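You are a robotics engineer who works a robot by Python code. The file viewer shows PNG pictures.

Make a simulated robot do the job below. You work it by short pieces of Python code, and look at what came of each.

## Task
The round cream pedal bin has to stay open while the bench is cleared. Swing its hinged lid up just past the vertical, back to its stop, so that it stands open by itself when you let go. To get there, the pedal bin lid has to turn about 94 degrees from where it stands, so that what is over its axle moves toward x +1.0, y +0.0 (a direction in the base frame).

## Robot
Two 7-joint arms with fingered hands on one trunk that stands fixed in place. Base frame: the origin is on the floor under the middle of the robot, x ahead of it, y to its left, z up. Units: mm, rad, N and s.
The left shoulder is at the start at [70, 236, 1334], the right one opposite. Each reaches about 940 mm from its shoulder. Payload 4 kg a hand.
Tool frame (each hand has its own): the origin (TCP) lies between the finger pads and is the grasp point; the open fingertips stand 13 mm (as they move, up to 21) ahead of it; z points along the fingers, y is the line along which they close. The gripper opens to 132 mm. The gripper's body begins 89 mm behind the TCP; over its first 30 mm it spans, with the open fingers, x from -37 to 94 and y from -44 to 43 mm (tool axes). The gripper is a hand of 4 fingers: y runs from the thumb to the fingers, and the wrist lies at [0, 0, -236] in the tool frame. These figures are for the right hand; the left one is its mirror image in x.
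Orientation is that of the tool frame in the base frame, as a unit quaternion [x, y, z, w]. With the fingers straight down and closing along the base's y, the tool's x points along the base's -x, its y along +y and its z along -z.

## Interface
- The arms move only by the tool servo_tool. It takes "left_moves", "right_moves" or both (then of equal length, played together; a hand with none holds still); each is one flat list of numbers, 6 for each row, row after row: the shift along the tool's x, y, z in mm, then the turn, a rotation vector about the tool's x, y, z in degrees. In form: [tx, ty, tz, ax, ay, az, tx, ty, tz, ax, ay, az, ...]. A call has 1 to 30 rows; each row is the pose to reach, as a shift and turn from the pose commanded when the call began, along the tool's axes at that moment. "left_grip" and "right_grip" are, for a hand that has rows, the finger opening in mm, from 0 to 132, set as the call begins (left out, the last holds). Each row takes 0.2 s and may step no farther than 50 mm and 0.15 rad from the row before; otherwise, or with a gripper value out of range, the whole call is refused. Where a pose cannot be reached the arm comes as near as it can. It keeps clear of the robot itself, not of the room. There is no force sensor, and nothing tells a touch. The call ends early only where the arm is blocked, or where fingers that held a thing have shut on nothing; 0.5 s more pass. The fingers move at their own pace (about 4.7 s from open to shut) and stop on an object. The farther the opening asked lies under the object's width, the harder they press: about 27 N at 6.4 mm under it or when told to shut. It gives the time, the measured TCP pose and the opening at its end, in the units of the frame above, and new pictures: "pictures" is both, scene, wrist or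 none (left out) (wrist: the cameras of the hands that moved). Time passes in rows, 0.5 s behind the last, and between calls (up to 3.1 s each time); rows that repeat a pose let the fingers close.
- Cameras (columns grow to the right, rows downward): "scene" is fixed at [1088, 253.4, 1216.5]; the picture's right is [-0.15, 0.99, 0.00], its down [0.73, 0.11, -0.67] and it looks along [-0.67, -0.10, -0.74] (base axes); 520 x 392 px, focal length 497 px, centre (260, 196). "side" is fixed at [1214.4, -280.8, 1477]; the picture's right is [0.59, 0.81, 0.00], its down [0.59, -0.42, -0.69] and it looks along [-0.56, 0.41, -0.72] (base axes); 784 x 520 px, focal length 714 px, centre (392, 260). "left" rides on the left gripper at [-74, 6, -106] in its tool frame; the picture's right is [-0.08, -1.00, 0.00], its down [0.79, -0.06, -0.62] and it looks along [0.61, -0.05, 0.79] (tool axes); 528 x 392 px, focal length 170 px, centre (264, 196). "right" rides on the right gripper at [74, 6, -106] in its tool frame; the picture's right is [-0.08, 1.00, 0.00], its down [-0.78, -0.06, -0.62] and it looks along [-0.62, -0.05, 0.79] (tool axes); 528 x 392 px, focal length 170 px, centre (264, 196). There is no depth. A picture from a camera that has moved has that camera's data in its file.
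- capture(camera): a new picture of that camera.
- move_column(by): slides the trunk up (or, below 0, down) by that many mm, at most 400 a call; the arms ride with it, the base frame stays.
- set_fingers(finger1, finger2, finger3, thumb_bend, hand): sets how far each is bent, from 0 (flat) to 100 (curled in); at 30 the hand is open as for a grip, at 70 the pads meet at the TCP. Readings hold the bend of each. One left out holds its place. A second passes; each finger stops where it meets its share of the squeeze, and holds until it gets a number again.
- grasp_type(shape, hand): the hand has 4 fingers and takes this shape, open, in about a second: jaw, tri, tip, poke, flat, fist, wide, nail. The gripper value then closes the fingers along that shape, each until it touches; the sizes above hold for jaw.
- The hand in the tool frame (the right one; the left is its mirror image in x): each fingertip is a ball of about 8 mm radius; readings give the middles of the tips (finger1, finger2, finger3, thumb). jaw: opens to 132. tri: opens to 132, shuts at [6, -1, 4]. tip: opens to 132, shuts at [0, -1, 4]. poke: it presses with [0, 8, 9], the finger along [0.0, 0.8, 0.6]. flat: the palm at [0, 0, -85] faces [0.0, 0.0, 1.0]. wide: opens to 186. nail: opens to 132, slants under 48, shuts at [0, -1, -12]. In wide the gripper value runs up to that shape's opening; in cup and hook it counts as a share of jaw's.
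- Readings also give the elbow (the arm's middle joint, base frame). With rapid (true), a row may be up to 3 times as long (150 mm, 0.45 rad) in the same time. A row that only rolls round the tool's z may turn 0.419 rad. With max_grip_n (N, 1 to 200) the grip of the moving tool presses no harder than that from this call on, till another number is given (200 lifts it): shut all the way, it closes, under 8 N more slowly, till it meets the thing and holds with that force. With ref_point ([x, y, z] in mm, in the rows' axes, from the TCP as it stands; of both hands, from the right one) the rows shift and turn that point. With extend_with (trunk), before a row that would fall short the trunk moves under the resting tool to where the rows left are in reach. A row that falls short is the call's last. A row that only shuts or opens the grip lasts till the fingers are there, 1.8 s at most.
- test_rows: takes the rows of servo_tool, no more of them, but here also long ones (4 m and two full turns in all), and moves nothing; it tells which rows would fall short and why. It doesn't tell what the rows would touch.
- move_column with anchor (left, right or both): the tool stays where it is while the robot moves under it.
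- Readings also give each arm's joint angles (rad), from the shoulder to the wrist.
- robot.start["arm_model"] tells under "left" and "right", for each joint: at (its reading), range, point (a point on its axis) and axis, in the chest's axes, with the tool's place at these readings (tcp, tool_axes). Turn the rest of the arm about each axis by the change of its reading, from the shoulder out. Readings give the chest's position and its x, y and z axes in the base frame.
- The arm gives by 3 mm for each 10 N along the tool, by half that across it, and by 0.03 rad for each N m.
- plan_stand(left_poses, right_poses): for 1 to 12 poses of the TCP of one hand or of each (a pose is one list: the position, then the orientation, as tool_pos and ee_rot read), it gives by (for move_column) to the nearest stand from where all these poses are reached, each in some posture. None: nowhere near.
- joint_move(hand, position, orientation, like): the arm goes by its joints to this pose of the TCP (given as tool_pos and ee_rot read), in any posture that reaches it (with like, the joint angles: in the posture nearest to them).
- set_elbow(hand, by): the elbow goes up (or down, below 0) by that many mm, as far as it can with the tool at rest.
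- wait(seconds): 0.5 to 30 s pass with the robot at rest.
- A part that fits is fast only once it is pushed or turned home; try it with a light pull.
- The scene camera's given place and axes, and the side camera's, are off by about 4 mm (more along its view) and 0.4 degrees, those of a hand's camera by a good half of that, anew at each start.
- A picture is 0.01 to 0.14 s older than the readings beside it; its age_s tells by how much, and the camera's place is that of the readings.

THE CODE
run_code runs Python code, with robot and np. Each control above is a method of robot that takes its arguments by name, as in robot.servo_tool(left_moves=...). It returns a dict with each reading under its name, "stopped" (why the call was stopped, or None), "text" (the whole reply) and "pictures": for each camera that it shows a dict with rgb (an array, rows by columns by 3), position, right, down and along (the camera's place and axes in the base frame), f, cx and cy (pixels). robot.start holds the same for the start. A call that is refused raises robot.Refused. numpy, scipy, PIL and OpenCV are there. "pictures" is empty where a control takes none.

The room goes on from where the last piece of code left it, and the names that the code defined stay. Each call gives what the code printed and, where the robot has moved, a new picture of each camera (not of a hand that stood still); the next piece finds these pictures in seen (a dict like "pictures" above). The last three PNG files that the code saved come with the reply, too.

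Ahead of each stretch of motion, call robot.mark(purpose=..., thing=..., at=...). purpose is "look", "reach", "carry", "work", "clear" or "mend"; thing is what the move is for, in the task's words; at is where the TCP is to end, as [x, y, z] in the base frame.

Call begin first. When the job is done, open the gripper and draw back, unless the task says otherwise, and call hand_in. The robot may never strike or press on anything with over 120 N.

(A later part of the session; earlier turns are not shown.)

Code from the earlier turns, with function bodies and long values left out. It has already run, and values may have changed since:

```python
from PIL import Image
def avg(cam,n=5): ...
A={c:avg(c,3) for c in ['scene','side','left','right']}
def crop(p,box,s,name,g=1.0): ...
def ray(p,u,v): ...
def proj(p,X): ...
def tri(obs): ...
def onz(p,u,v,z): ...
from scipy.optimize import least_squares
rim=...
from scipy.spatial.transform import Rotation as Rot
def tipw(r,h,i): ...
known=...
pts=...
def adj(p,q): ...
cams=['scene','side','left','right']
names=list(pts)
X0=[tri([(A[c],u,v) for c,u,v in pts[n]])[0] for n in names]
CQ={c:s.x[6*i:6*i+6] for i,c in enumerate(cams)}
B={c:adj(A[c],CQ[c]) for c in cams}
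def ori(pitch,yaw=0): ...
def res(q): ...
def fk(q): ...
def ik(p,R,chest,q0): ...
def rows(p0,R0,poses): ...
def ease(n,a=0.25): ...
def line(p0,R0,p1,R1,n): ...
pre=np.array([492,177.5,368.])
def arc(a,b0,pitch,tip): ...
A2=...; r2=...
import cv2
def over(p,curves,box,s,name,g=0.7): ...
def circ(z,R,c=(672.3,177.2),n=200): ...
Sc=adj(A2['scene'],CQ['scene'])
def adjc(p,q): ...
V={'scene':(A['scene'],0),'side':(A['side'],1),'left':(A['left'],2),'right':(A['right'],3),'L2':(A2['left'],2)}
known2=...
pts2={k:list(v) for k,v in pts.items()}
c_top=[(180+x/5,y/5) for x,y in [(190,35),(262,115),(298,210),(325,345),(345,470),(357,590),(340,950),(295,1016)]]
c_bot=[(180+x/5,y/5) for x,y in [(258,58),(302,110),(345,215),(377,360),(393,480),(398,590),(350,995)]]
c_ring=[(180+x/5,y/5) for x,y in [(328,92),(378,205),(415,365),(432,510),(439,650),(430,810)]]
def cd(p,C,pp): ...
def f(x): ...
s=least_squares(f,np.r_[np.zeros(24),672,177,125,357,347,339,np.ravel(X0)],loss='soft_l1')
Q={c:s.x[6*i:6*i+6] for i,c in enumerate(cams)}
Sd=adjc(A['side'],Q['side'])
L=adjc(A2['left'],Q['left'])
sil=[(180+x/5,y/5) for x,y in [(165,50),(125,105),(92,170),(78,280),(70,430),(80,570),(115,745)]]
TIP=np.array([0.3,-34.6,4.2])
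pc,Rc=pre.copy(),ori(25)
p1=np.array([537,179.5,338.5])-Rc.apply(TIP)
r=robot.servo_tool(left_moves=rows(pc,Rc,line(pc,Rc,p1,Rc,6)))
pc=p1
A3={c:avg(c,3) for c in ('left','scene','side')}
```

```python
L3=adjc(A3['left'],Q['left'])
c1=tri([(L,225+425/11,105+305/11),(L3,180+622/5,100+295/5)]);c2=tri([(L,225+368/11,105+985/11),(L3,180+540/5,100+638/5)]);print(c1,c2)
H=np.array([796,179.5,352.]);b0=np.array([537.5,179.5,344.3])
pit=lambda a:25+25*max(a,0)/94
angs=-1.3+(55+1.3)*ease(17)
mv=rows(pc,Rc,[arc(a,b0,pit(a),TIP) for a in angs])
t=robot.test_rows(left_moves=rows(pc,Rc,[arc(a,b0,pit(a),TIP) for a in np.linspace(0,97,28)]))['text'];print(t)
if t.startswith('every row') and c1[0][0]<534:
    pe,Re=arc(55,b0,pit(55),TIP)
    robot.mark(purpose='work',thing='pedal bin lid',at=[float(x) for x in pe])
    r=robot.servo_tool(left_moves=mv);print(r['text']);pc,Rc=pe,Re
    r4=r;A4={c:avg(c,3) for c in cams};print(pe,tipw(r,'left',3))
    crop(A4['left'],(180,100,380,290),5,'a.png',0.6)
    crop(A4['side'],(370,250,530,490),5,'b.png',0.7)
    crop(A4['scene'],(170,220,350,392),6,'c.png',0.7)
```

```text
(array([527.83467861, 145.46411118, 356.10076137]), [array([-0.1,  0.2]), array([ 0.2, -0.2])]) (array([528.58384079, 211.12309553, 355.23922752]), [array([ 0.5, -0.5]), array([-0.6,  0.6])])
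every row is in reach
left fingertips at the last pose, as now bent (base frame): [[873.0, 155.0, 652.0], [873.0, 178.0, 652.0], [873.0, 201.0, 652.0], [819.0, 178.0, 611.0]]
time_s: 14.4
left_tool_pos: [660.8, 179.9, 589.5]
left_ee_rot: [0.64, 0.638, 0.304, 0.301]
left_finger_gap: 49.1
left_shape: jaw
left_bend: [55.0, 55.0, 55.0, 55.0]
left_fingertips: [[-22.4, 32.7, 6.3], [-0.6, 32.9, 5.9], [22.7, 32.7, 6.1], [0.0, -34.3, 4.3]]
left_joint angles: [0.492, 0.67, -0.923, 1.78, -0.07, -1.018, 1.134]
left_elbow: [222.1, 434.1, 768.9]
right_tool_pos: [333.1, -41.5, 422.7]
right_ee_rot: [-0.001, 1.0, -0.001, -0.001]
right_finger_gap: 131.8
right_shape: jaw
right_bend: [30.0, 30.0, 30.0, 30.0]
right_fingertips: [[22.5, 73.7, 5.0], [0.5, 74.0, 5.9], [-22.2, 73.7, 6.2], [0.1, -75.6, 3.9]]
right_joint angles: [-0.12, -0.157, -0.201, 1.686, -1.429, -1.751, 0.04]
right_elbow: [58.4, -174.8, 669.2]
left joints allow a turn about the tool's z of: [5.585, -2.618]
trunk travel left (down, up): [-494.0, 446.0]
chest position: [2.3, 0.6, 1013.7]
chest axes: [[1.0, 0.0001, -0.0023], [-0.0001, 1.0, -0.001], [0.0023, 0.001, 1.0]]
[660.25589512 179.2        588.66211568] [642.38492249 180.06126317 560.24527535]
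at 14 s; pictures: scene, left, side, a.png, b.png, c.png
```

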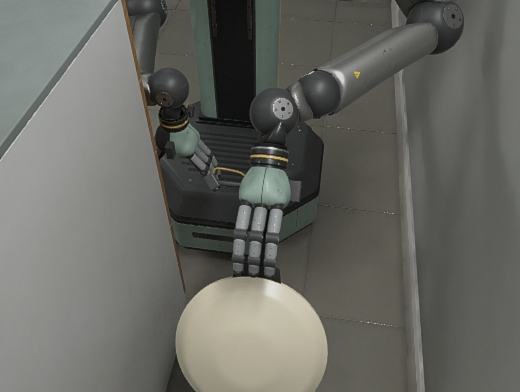

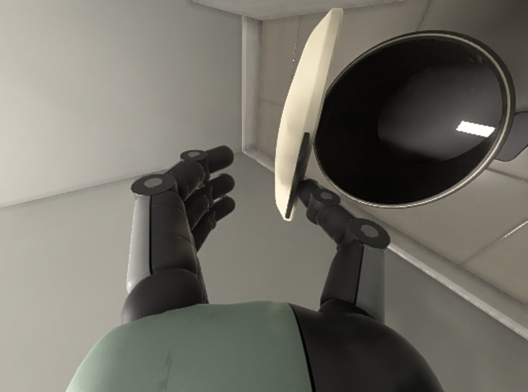

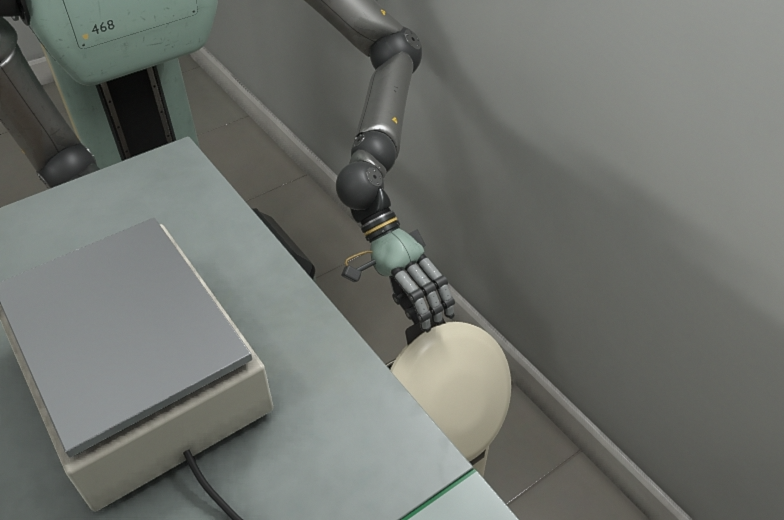

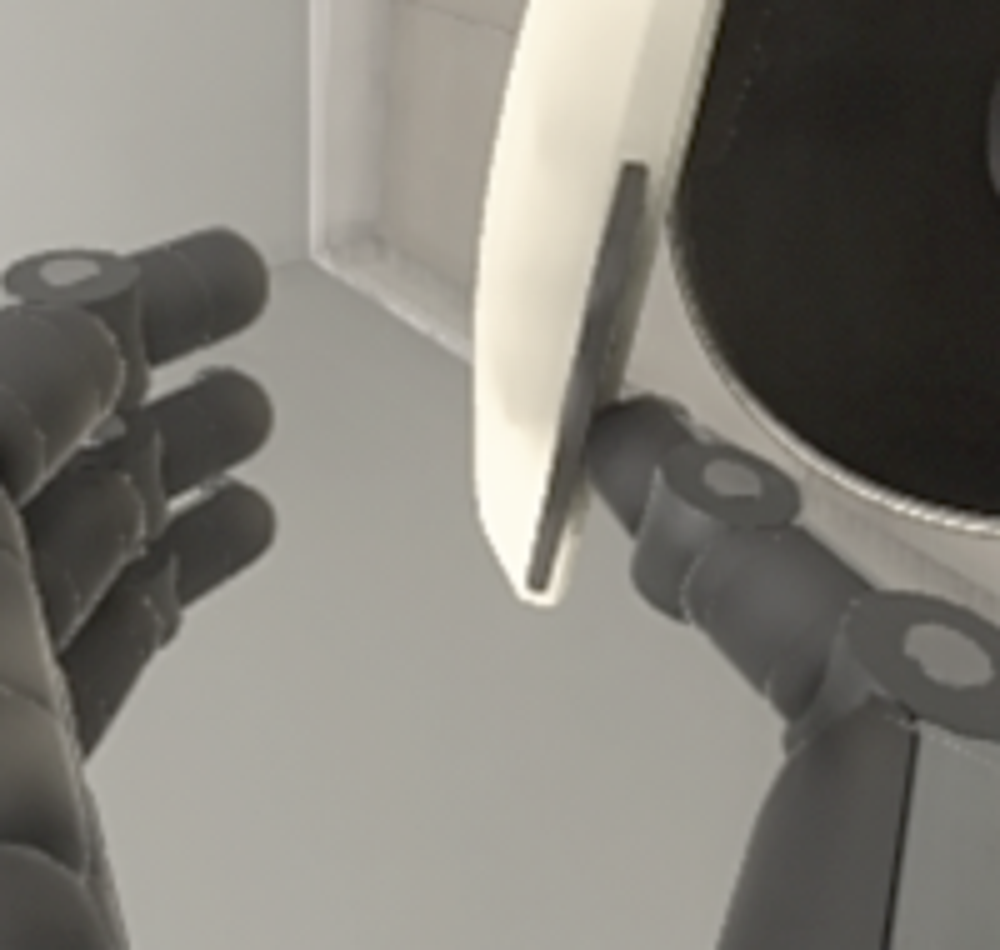

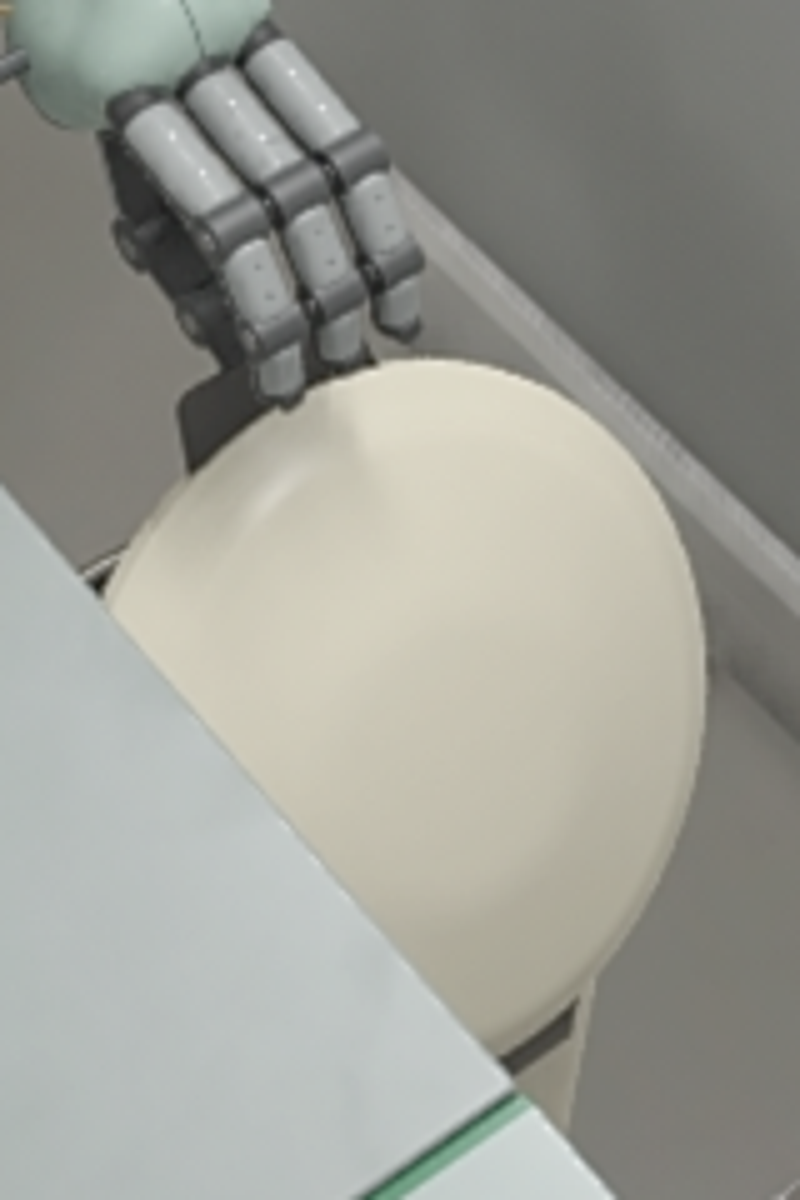

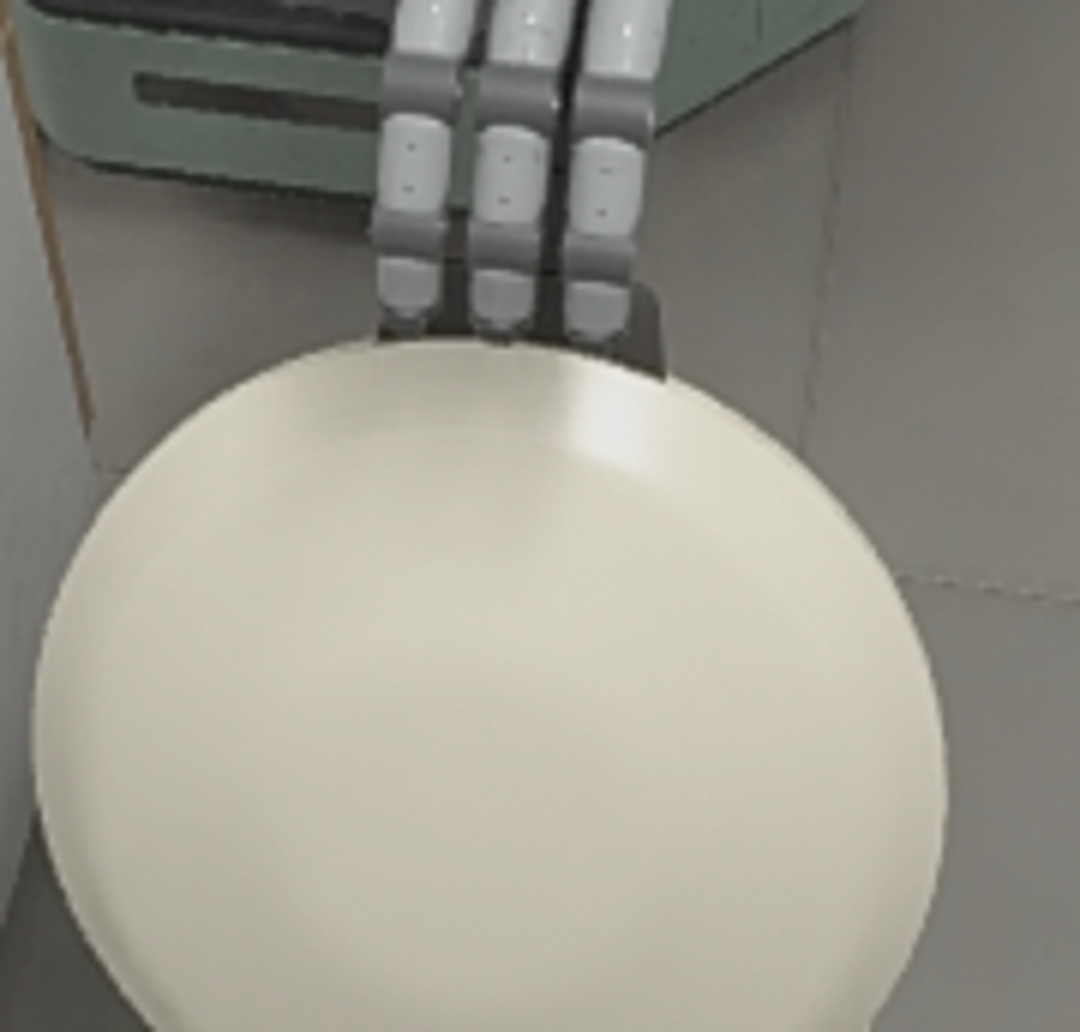

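```python
def cam(Ax,c): return adjc(Ax[c],Q[c])
def lidT(X,a,h): 
    h=np.array([h[0],0,h[1]]);return h+Rot.from_euler('y',a,degrees=True).apply(np.asarray(X)-h)
LC=(673.3,180.)
rim4={'scene':[(170+x/6,220+y/6) for x,y in [(33,710),(95,520),(220,392),(378,342),(666,378),(800,460),(897,577),(948,790),(905,970),(80,935)]],
'side':[(370+x/5,250+y/5) for x,y in [(190,476),(380,362),(440,358),(560,395),(660,500),(706,680),(675,840),(600,965),(520,1040)]],
'left':[(180+x/5,100+y/5) for x,y in [(655,10),(637,85),(620,155)]]}
tabR=np.array([529,145.8,355.3]);tabL=np.array([529,212.2,355.3])
obs4=[('side',tabR,(370+180/5,250+396/5)),('scene',tabL,(170+655/6,220+290/6)),('left',tabL,(180+531/5,100+590/5))]
def g(x):
    r=[(x[1]-796)/8,(x[2]-352)/8]
    for c,pp in rim4.items(): r+=list(cd(cam(A4,c),lidT(circ(356.5,125,LC,900),x[0],x[1:3]),pp))
    for c,X,uv in obs4: r+=list(proj(cam(A4,c),lidT(X,x[0],x[1:3]))-uv)
    return r
s4=least_squares(g,[55,796,352],loss='soft_l1');print(s4.x,np.round(s4.fun,1))
print('thumb in lid frame',lidT(tipw(r4,'left',3),-s4.x[0],s4.x[1:]))
for a in (75,90,93,94):
    b=lidT(b0,a,(796,352));print(a,b,lidT(b,-a,s4.x[1:]))
print('wall',onz(cam(A4,'side'),690,520,100),onz(cam(A4,'scene'),423,380,100),onz(cam(A4,'scene'),410,380,0),onz(cam(A4,'side'),650,520,0))
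```

```text
[ 54.77914799 798.02404498 349.54665331] [ 0.3 -0.3  0.5  0.3  1.2 -0.1  0.2  0.9  1.1 -0.1  0.3  1.8  0.5  0.4
  0.  -0.8 -0.8 -0.1  0.  -0.3 -0.1 -0.1 -0.2 -0.4 -0.5  0.3 -0.4 -1.1
 -1.   1.7]
thumb in lid frame [536.13525439 180.06126317 343.91574356]
75 [721.65764798 179.5        599.69891945] [536.63043266 179.5        340.52654884]
90 [788.3 179.5 610.5] [537.07069828 179.5        339.82260833]
93 [801.83939727 179.5        610.5487216 ] [537.17999084 179.5        339.69698397]
94 [806.35080528 179.5        610.40743184] [537.21786475 179.5        339.65640199]
wall [1062.851506    541.78620096  100.        ] [579.5691717  547.24369726 100.        ] [538.91351142 541.68711167   0.        ] [1002.49059843  533.15493678    0.        ]
at 14 s; pictures: none, as the robot has not moved
```

```python
H=np.array([798,179.5,349.6]);a0=54.8
bs=lidT(pc+Rc.apply(TIP),-a0,(798,349.6));be=np.array([537.5,179.5,344.2]);print(bs)
n=16;tt=(np.arange(n)+.5)/n;v=np.minimum(1,np.minimum(tt/.18,(1-tt)/.55));u=np.cumsum(v)/v.sum()
ps=[arc(a0+(93.2-a0)*k,bs+(be-bs)*k,pit(55)+(50-pit(55))*k,TIP) for k in u]
mv=rows(pc,Rc,ps);t=robot.test_rows(left_moves=mv)['text'];print(t)
if t.startswith('every row'):
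    robot.mark(purpose='work',thing='pedal bin lid',at=[float(x) for x in ps[-1][0]])
    r=robot.servo_tool(left_moves=mv);print(r['text']);pc,Rc=ps[-1]
    r5=r;A5={c:avg(c,3) for c in cams};print(pc,tipw(r,'left',3))
    crop(A5['left'],(200,80,400,270),5,'a.png',0.6)
    crop(A5['side'],(420,300,580,500),5,'b.png',0.7)
```

```text
[536.36068447 179.5        342.55152806]
every row is in reach
left fingertips at the last pose, as now bent (base frame): [[860.0, 155.0, 653.0], [860.0, 178.0, 653.0], [860.0, 201.0, 653.0], [807.0, 178.0, 612.0]]
time_s: 17.9
left_tool_pos: [830.7, 178.1, 637.3]
left_ee_rot: [0.665, 0.664, 0.241, 0.244]
left_finger_gap: 49.3
left_shape: jaw
left_bend: [55.0, 55.0, 55.0, 55.0]
left_fingertips: [[-22.4, 32.7, 6.3], [-0.6, 32.9, 5.9], [22.7, 32.7, 6.1], [-0.3, -34.3, 2.5]]
left_joint angles: [0.894, 0.264, -0.607, 1.007, -0.571, -0.937, 1.056]
left_elbow: [351.7, 310.9, 824.0]
right_tool_pos: [333.2, -41.8, 422.7]
right_ee_rot: [-0.001, 1.0, -0.001, -0.001]
right_finger_gap: 131.8
right_shape: jaw
right_bend: [30.0, 30.0, 30.0, 30.0]
right_fingertips: [[22.5, 73.7, 5.0], [0.5, 74.0, 5.9], [-22.2, 73.7, 6.2], [0.1, -75.6, 3.9]]
right_joint angles: [-0.119, -0.15, -0.209, 1.682, -1.429, -1.744, 0.051]
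right_elbow: [58.1, -177.2, 669.3]
left joints allow a turn about the tool's z of: [5.585, -3.142]
trunk travel left (down, up): [-494.0, 446.0]
chest position: [3.5, 0.8, 1015.2]
chest axes: [[1.0, 0.0, -0.0032], [0.0, 1.0, -0.0006], [0.0032, 0.0006, 1.0]]
[830.9553517  179.2        635.45309315] [806.0716839  177.78451263 613.29632291]
at 18 s; pictures: scene, left, side, a.png, b.png
```

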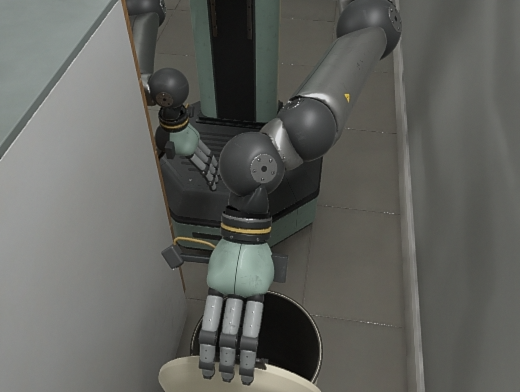

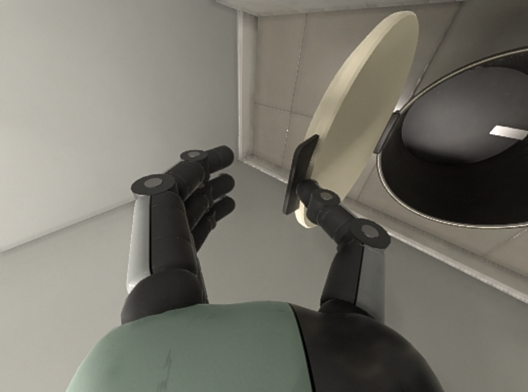

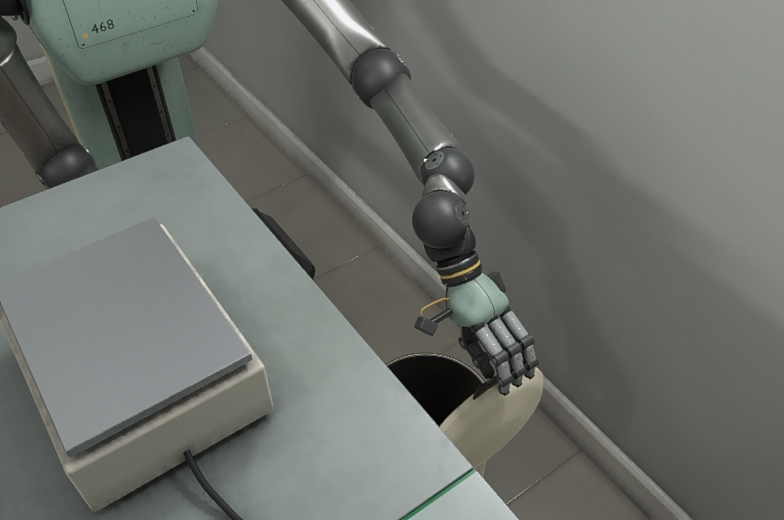

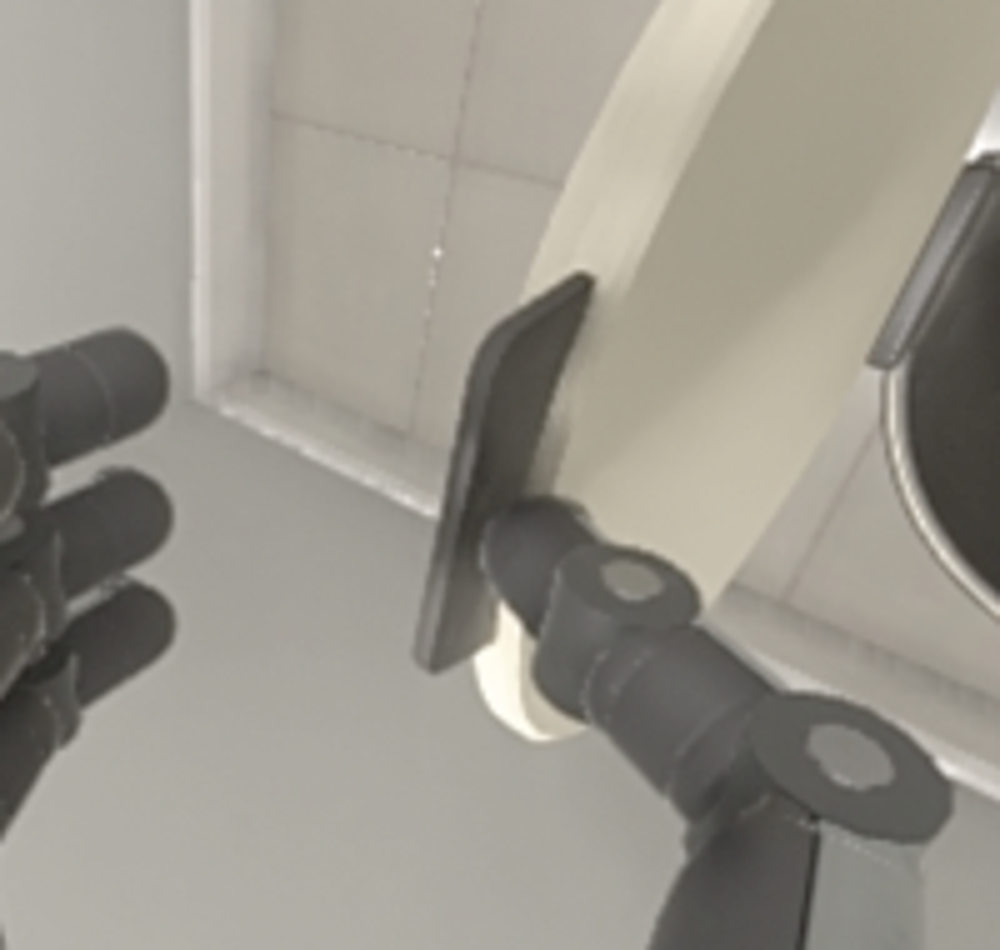

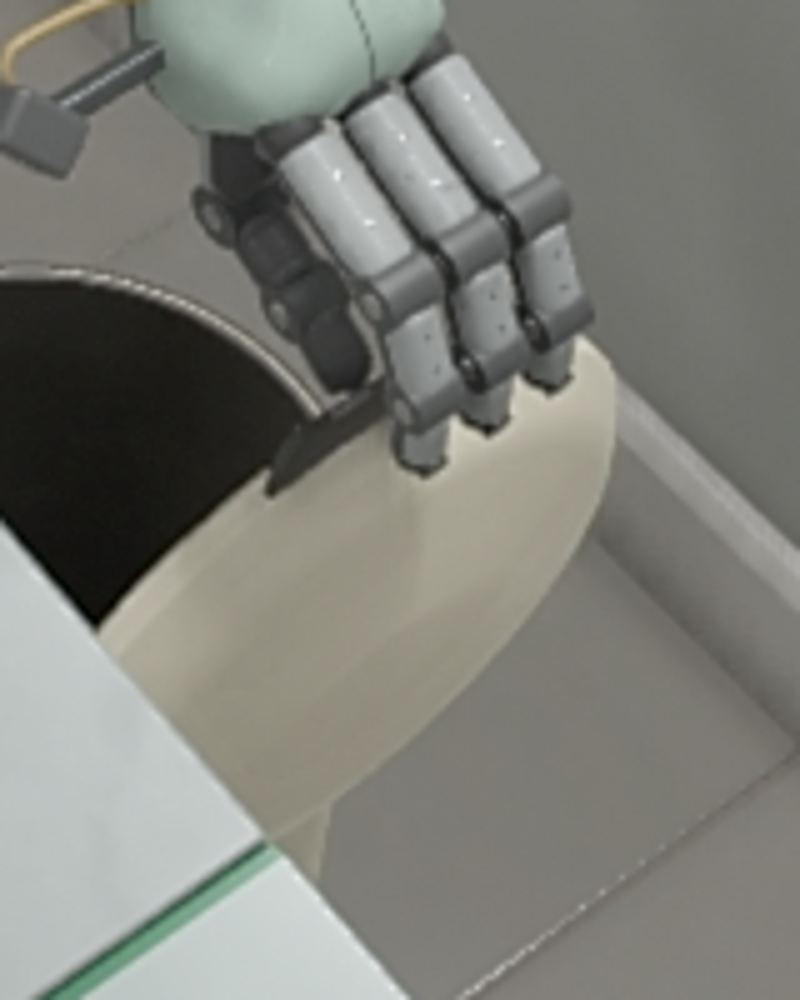

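```python
crop(A5['side'],(465,355,515,405),20,'a.png',0.55)
crop(A5['scene'],(150,320,340,392),6,'b.png',0.6)
crop(A5['left'],(275,125,345,235),10,'c.png',0.5)
top5={'left':[(200+x/5,80+y/5) for x,y in [(660,5),(600,115),(555,205),(523,295)]],'side':[(420+x/5,300+y/5) for x,y in [(270,496)]]}
bot5={'left':[(200+x/5,80+y/5) for x,y in [(770,5),(710,115),(660,215),(615,310),(575,420)]],'side':[(420+x/5,300+y/5) for x,y in [(100,628),(180,540),(262,468)]]}
obs5=[('left',tabR,(200+480/5,80+335/5)),('left',tabL,(200+413/5,80+668/5)),('side',tabR,(420+301/5,300+425/5))]
def g5(x):
    r=list(g([x[3],x[1],x[2]]))
    for z,D in((356.9,top5),(347.7,bot5)):
        for c,pp in D.items(): r+=list(cd(cam(A5,c),lidT(circ(z,125,LC,900),x[0],x[1:3]),pp))
    for c,X,uv in obs5: r+=list(proj(cam(A5,c),lidT(X,x[0],x[1:3]))-uv)
    return r
s5=least_squares(g5,[93,798,350,55],loss='soft_l1');print(s5.x,np.round(s5.fun[30:],1))
print('thumb in lid frame',lidT(tipw(r5,'left',3),-s5.x[0],s5.x[1:3]),lidT(tipw(r4,'left',3),-s5.x[3],s5.x[1:3]))
```

```text
[ 93.23088985 799.21235141 349.18386614  54.51747934] [-5.9 -6.6 -7.4 -6.7  0.3  1.7  1.5  1.3  0.7  1.1 -0.7 -0.4 -0.5  0.
 -0.9 -0.5  0.5 -1.8  2.5]
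thumb in lid frame [535.13310452 177.78451263 341.14697441] [536.31540299 180.06126317 343.99200398]
at 18 s; pictures: a.png, b.png, c.png
```

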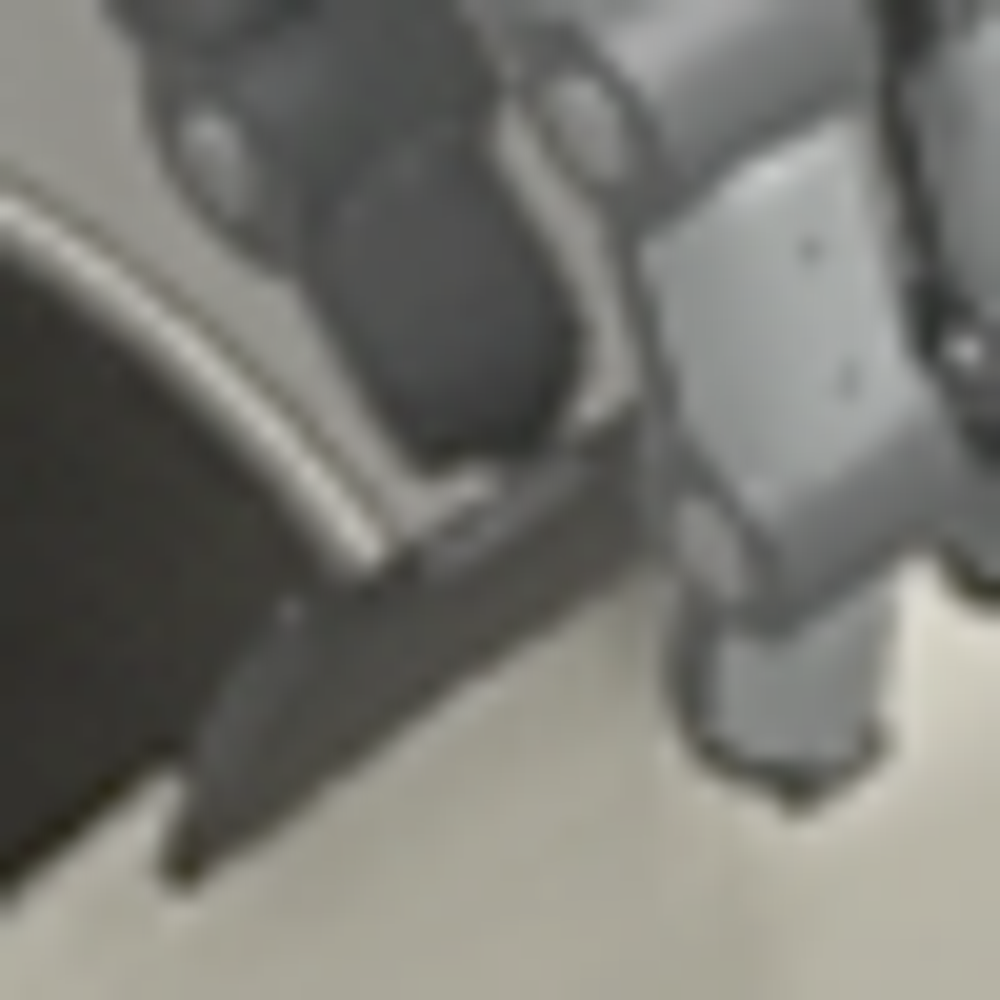

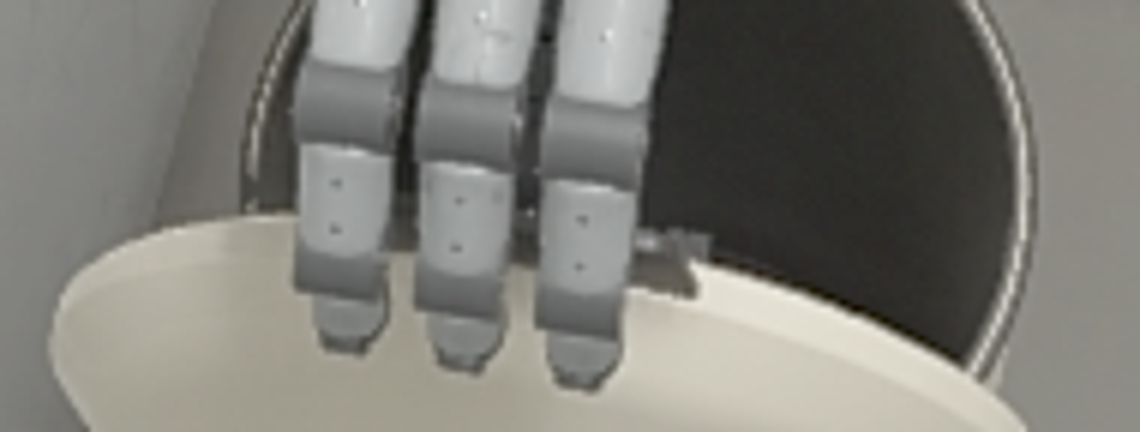

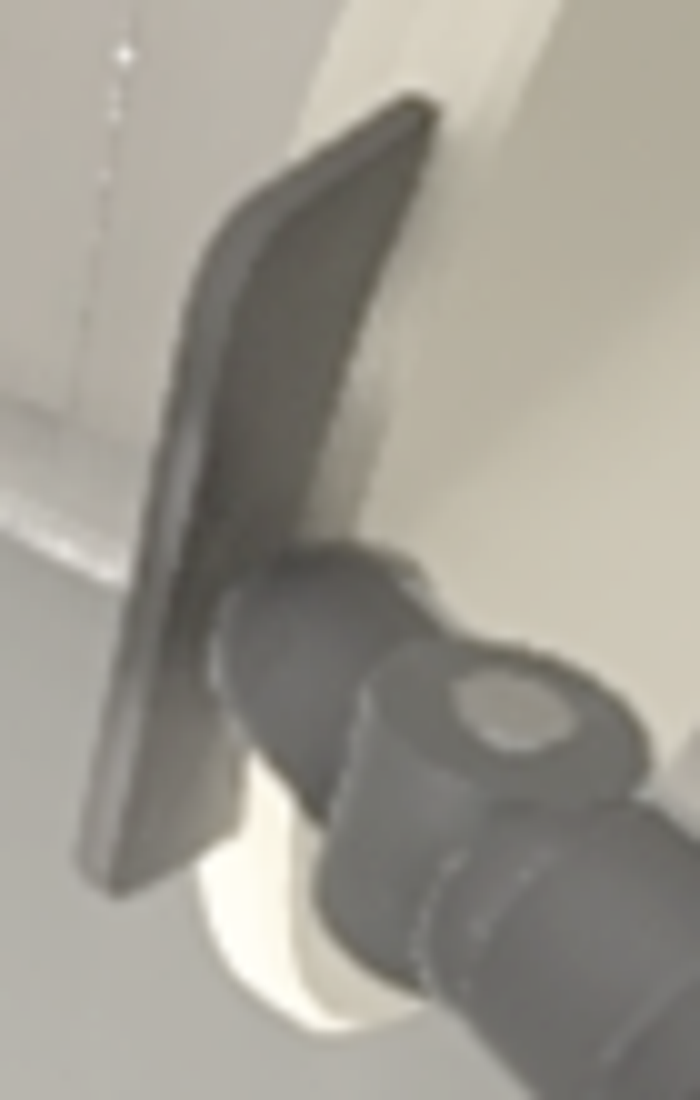

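```python
top5={'scene':[(150+x/6,320+y/6) for x,y in [(400,251),(530,265),(700,292),(850,347),(200,252)]],'side':[(465+x/20,355+y/20) for x,y in [(200,880),(400,722),(620,575)]]}
bot5['scene']=[(150+x/6,320+y/6) for x,y in [(100,265),(190,225),(280,212),(720,262),(850,308),(965,372)]]
obs5=[('left',tabR,(275+205/10,125+225/10)),('left',tabL,(275+72/10,125+880/10)),('side',tabR,(465+305/20,355+625/20))]
s5=least_squares(g5,[93,798,350,55],loss='soft_l1');print(s5.x,np.round(s5.fun[30:],1))
print('thumb in lid frame',lidT(np.array(r5['left_tool_pos'])+Rot.from_quat(r5['left_ee_rot']).apply(TIP),-s5.x[0],s5.x[1:3]),lidT(tipw(r4,'left',3),-s5.x[3],s5.x[1:3]))
a,h=s5.x[0],s5.x[1:3]
over(cam(A5,'left'),[(lidT(circ(347.7,125,LC),a,h),(255,0,0)),(circ(347,124,LC),(0,255,0))],(270,0,528,240),4,'a.png')
over(cam(A5,'scene'),[(lidT(circ(347.7,125,LC),a,h),(255,0,0)),(circ(347,124,LC),(0,255,0))],(150,270,340,392),6,'b.png')
pr=pc+np.array([-130,0,75.])
print(robot.test_rows(left_moves=rows(pc,Rc,line(pc,Rc,pr,ori(45),12)))['text'])
```

```text
[ 93.76967688 797.35947541 349.36607538  54.87962324] [-0.7 -0.6  0.8 -0.   0.   0.4  0.5  0.2  0.9  0.9  0.7  0.1  0.6 -0.4
  0.1  0.  -2.2 -1.4 -1.1 -0.4 -0.7 -1.6  1.5 -2.2  0.7 -0.  -1.8  2.2]
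thumb in lid frame [534.86295334 178.37687207 341.67071834] [535.71558349 180.06126317 343.92338731]
every row is in reach
left fingertips at the last pose, as now bent (base frame): [[728.0, 155.0, 730.0], [728.0, 178.0, 730.0], [728.0, 201.0, 730.0], [678.0, 178.0, 685.0]]
at 18 s; pictures: scene, side, a.png, b.png
```

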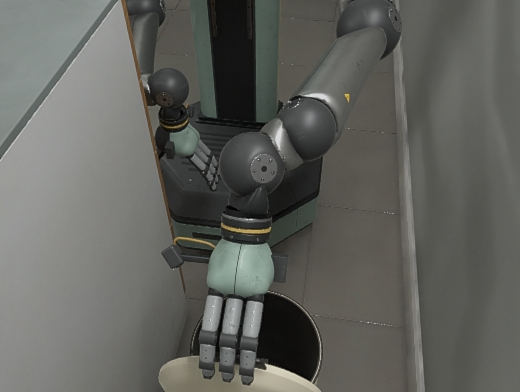

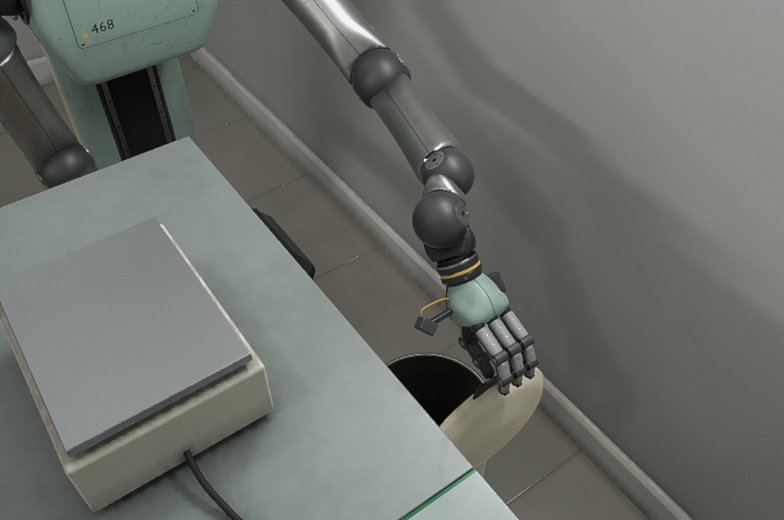

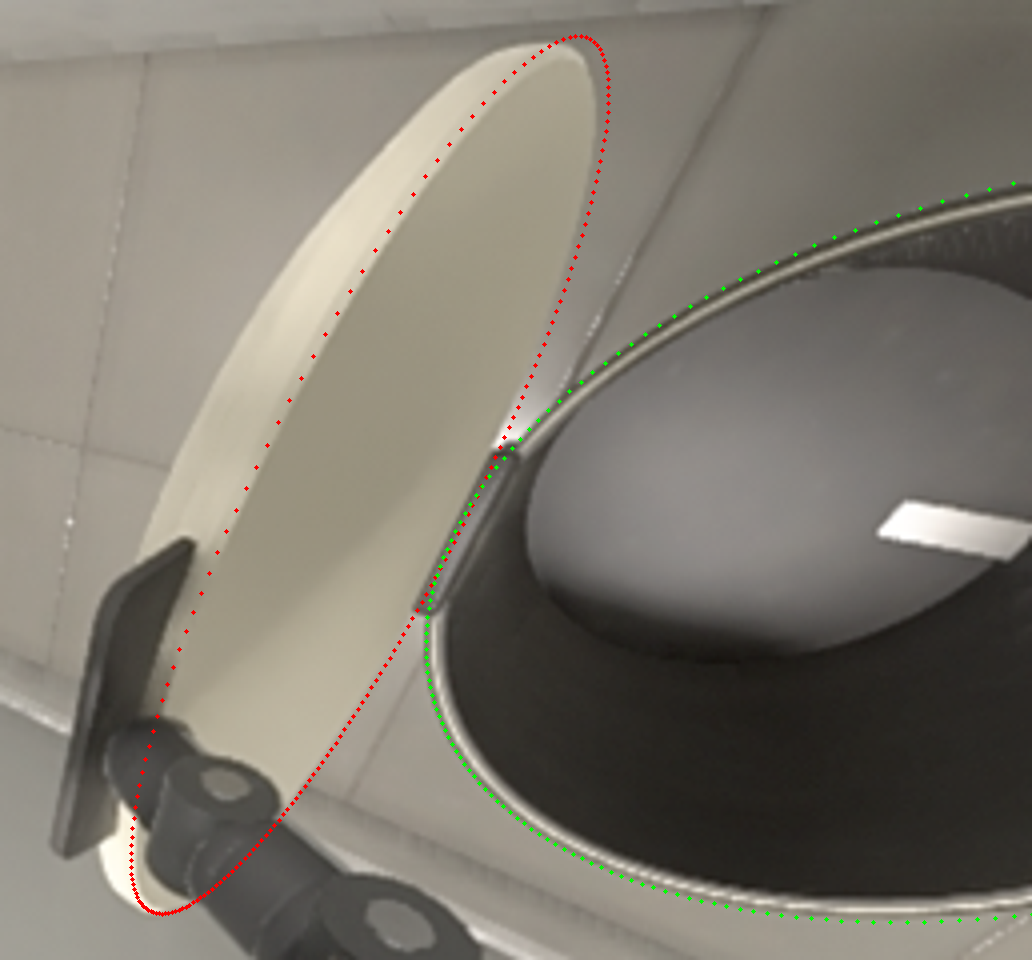

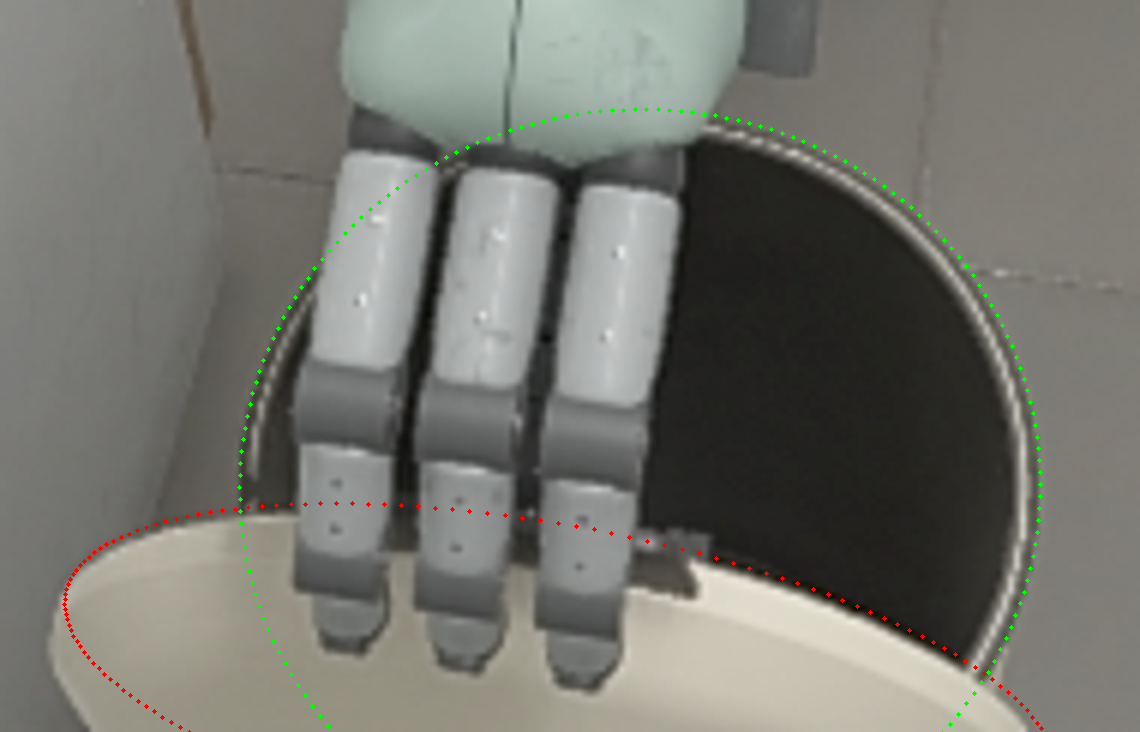

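```python
pr=pc+np.array([-115,0,65.])
robot.mark(purpose='clear',thing='pedal bin lid',at=[float(x) for x in pr])
r=robot.servo_tool(left_moves=rows(pc,Rc,line(pc,Rc,pr,Rc,12)),left_grip=132);print(r['text']);pc=pr
r6=r;A6={c:avg(c,3) for c in cams}
over(cam(A6,'scene'),[(lidT(circ(347.7,125,LC),a,h),(255,0,0)),(circ(347,124,LC),(0,255,0))],(150,270,340,392),6,'a.png')
over(cam(A6,'side'),[(lidT(circ(347.7,125,LC),a,h),(255,0,0)),(lidT(np.array([tabR,tabL]),a,h),(0,255,255)),(circ(347,124,LC),(0,255,0))],(380,330,560,490),6,'b.png')
for c,(x0,y0,x1,y1) in (('scene',(152,352,192,392)),('scene',(275,358,325,392)),('side',(470,405,545,475))):
    print(c,cv2.phaseCorrelate(A5[c]['rgb'][y0:y1,x0:x1].mean(2),A6[c]['rgb'][y0:y1,x0:x1].mean(2)))
```

```text
time_s: 20.8
left_tool_pos: [717.8, 179.2, 700.6]
left_ee_rot: [0.665, 0.664, 0.241, 0.244]
left_finger_gap: 131.7
left_shape: jaw
left_bend: [30.0, 30.0, 30.0, 30.0]
left_fingertips: [[-23.1, 74.4, 4.7], [0.1, 73.9, 5.2], [23.2, 74.1, 4.9], [-0.2, -76.2, 4.5]]
left_joint angles: [0.621, 0.23, -0.223, 1.599, -1.103, -1.339, 1.337]
left_elbow: [290.6, 307.5, 755.8]
right_tool_pos: [333.2, -41.7, 422.7]
right_ee_rot: [-0.001, 1.0, -0.001, -0.001]
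right_finger_gap: 131.8
right_shape: jaw
right_bend: [30.0, 30.0, 30.0, 30.0]
right_fingertips: [[22.5, 73.7, 5.0], [0.5, 74.0, 5.9], [-22.2, 73.7, 6.2], [0.1, -75.6, 3.9]]
right_joint angles: [-0.119, -0.152, -0.206, 1.682, -1.429, -1.747, 0.045]
right_elbow: [61.0, -176.6, 672.8]
left joints allow a turn about the tool's z of: [5.76, -4.014]
trunk travel left (down, up): [-494.0, 446.0]
chest position: [3.1, 0.8, 1014.7]
chest axes: [[1.0, 0.0, -0.0028], [0.0, 1.0, -0.0006], [0.0028, 0.0006, 1.0]]
scene ((-0.1348929389828193, 0.6439277051980454), 0.8754076480901724)
scene ((-0.13697877899327793, 0.7230636890524131), 1.0790136664444439)
side ((0.6841164195081006, -0.21548115987680205), 0.903270938150407)
at 21 s; pictures: scene, left, side, a.png, b.png
```

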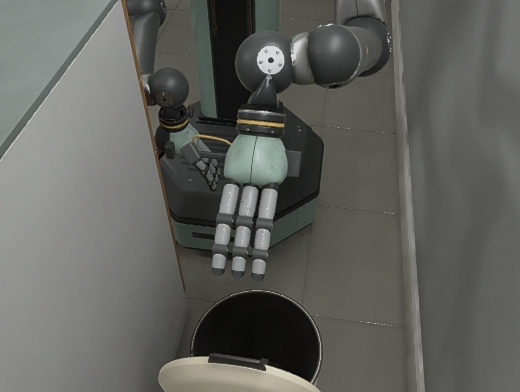

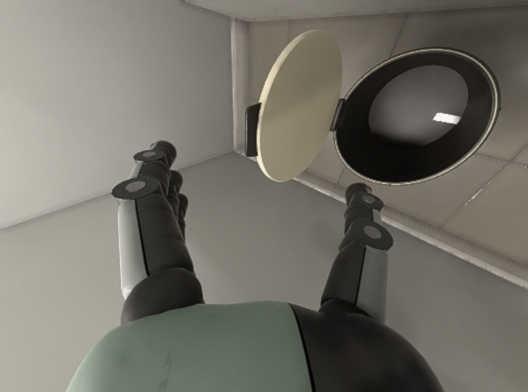

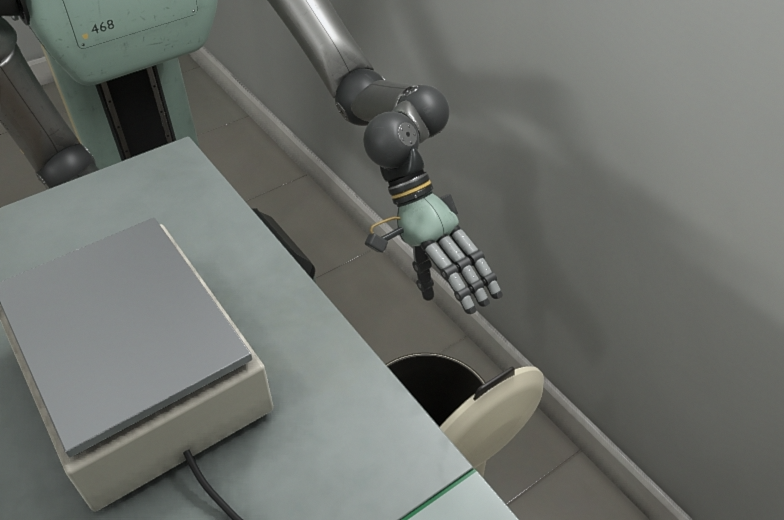

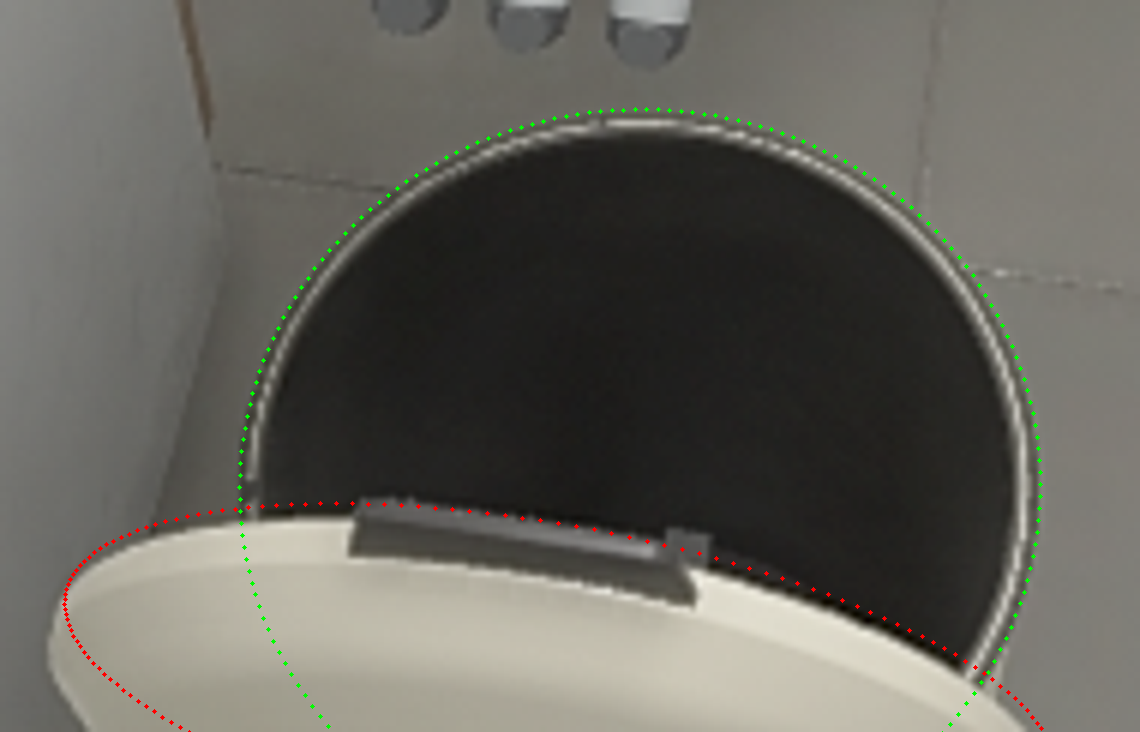

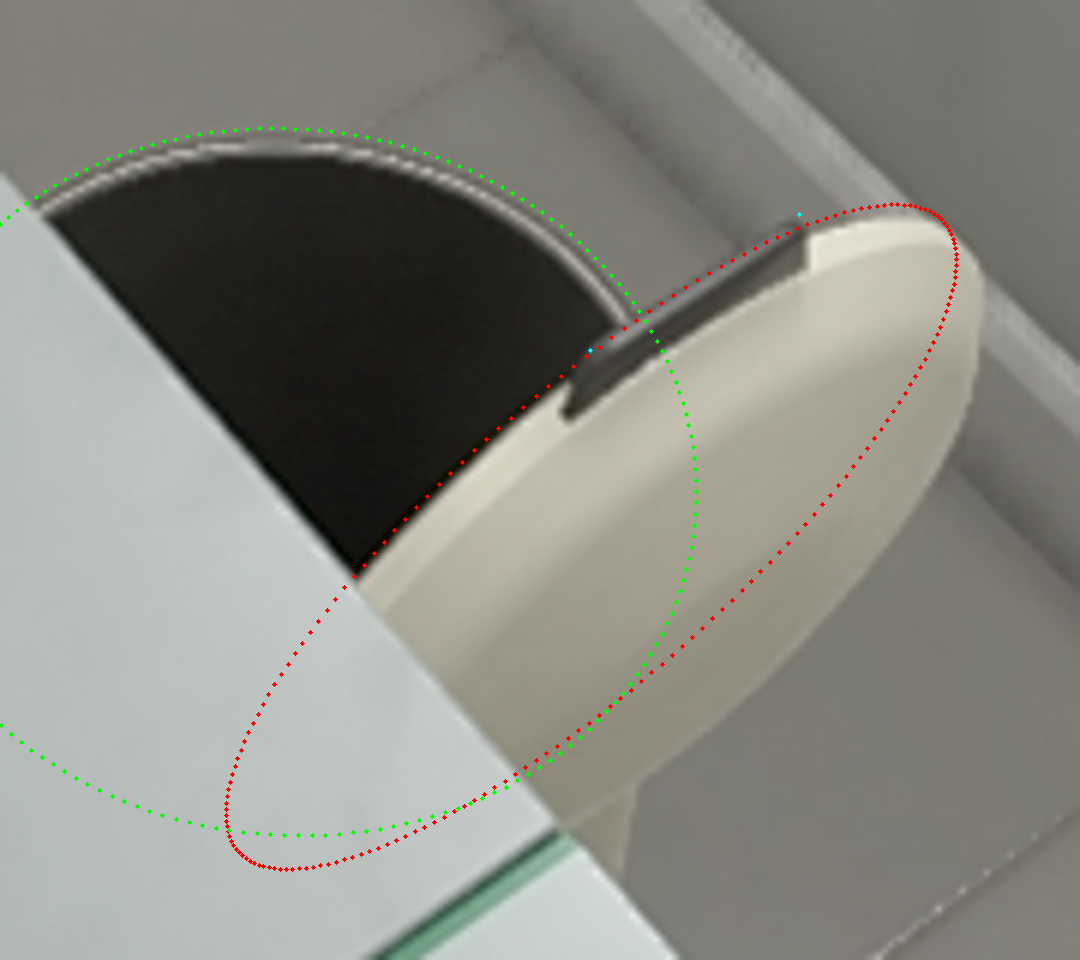

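```python
A7={c:avg(c,3) for c in ('scene','side')}
for c,(x0,y0,x1,y1) in (('scene',(152,352,192,392)),('scene',(275,358,325,392)),('side',(470,405,545,475))):
    print(c,cv2.phaseCorrelate(A6[c]['rgb'][y0:y1,x0:x1].mean(2),A7[c]['rgb'][y0:y1,x0:x1].mean(2)),cv2.phaseCorrelate(A6[c]['rgb'][y0:y1,x0:x1].mean(2),A6[c]['rgb'][y0:y1,x0:x1].mean(2))[0])
X,e=tri([(cam(A6,'scene'),150+350/6,270+555/6),(cam(A6,'side'),380+568/6,330+421/6)]);print(X,e)
print('angle',np.degrees(np.arctan2(X[2]-h[1],h[0]-X[0])-np.arctan2(356-h[1],h[0]-553)))
```

```text
scene ((-0.006301953475436051, 0.00202965669951638), 0.9966116064684709) (0.0, 0.0)
scene ((0.00991627148663099, -0.01296766629356938), 1.0001940186342966) (0.0, 0.0)
side ((0.5139100453054013, -0.007289423389870819), 1.0026630405873302) (0.5, 0.0)
[821.96892714 141.27563586 590.64094609] [array([ 0.1, -0.7]), array([0.3, 0.5])]
angle 94.26879359709027
at 21 s; pictures: none, as the robot has not moved
```

Request:
hand_in()

```text
Handed in.
```

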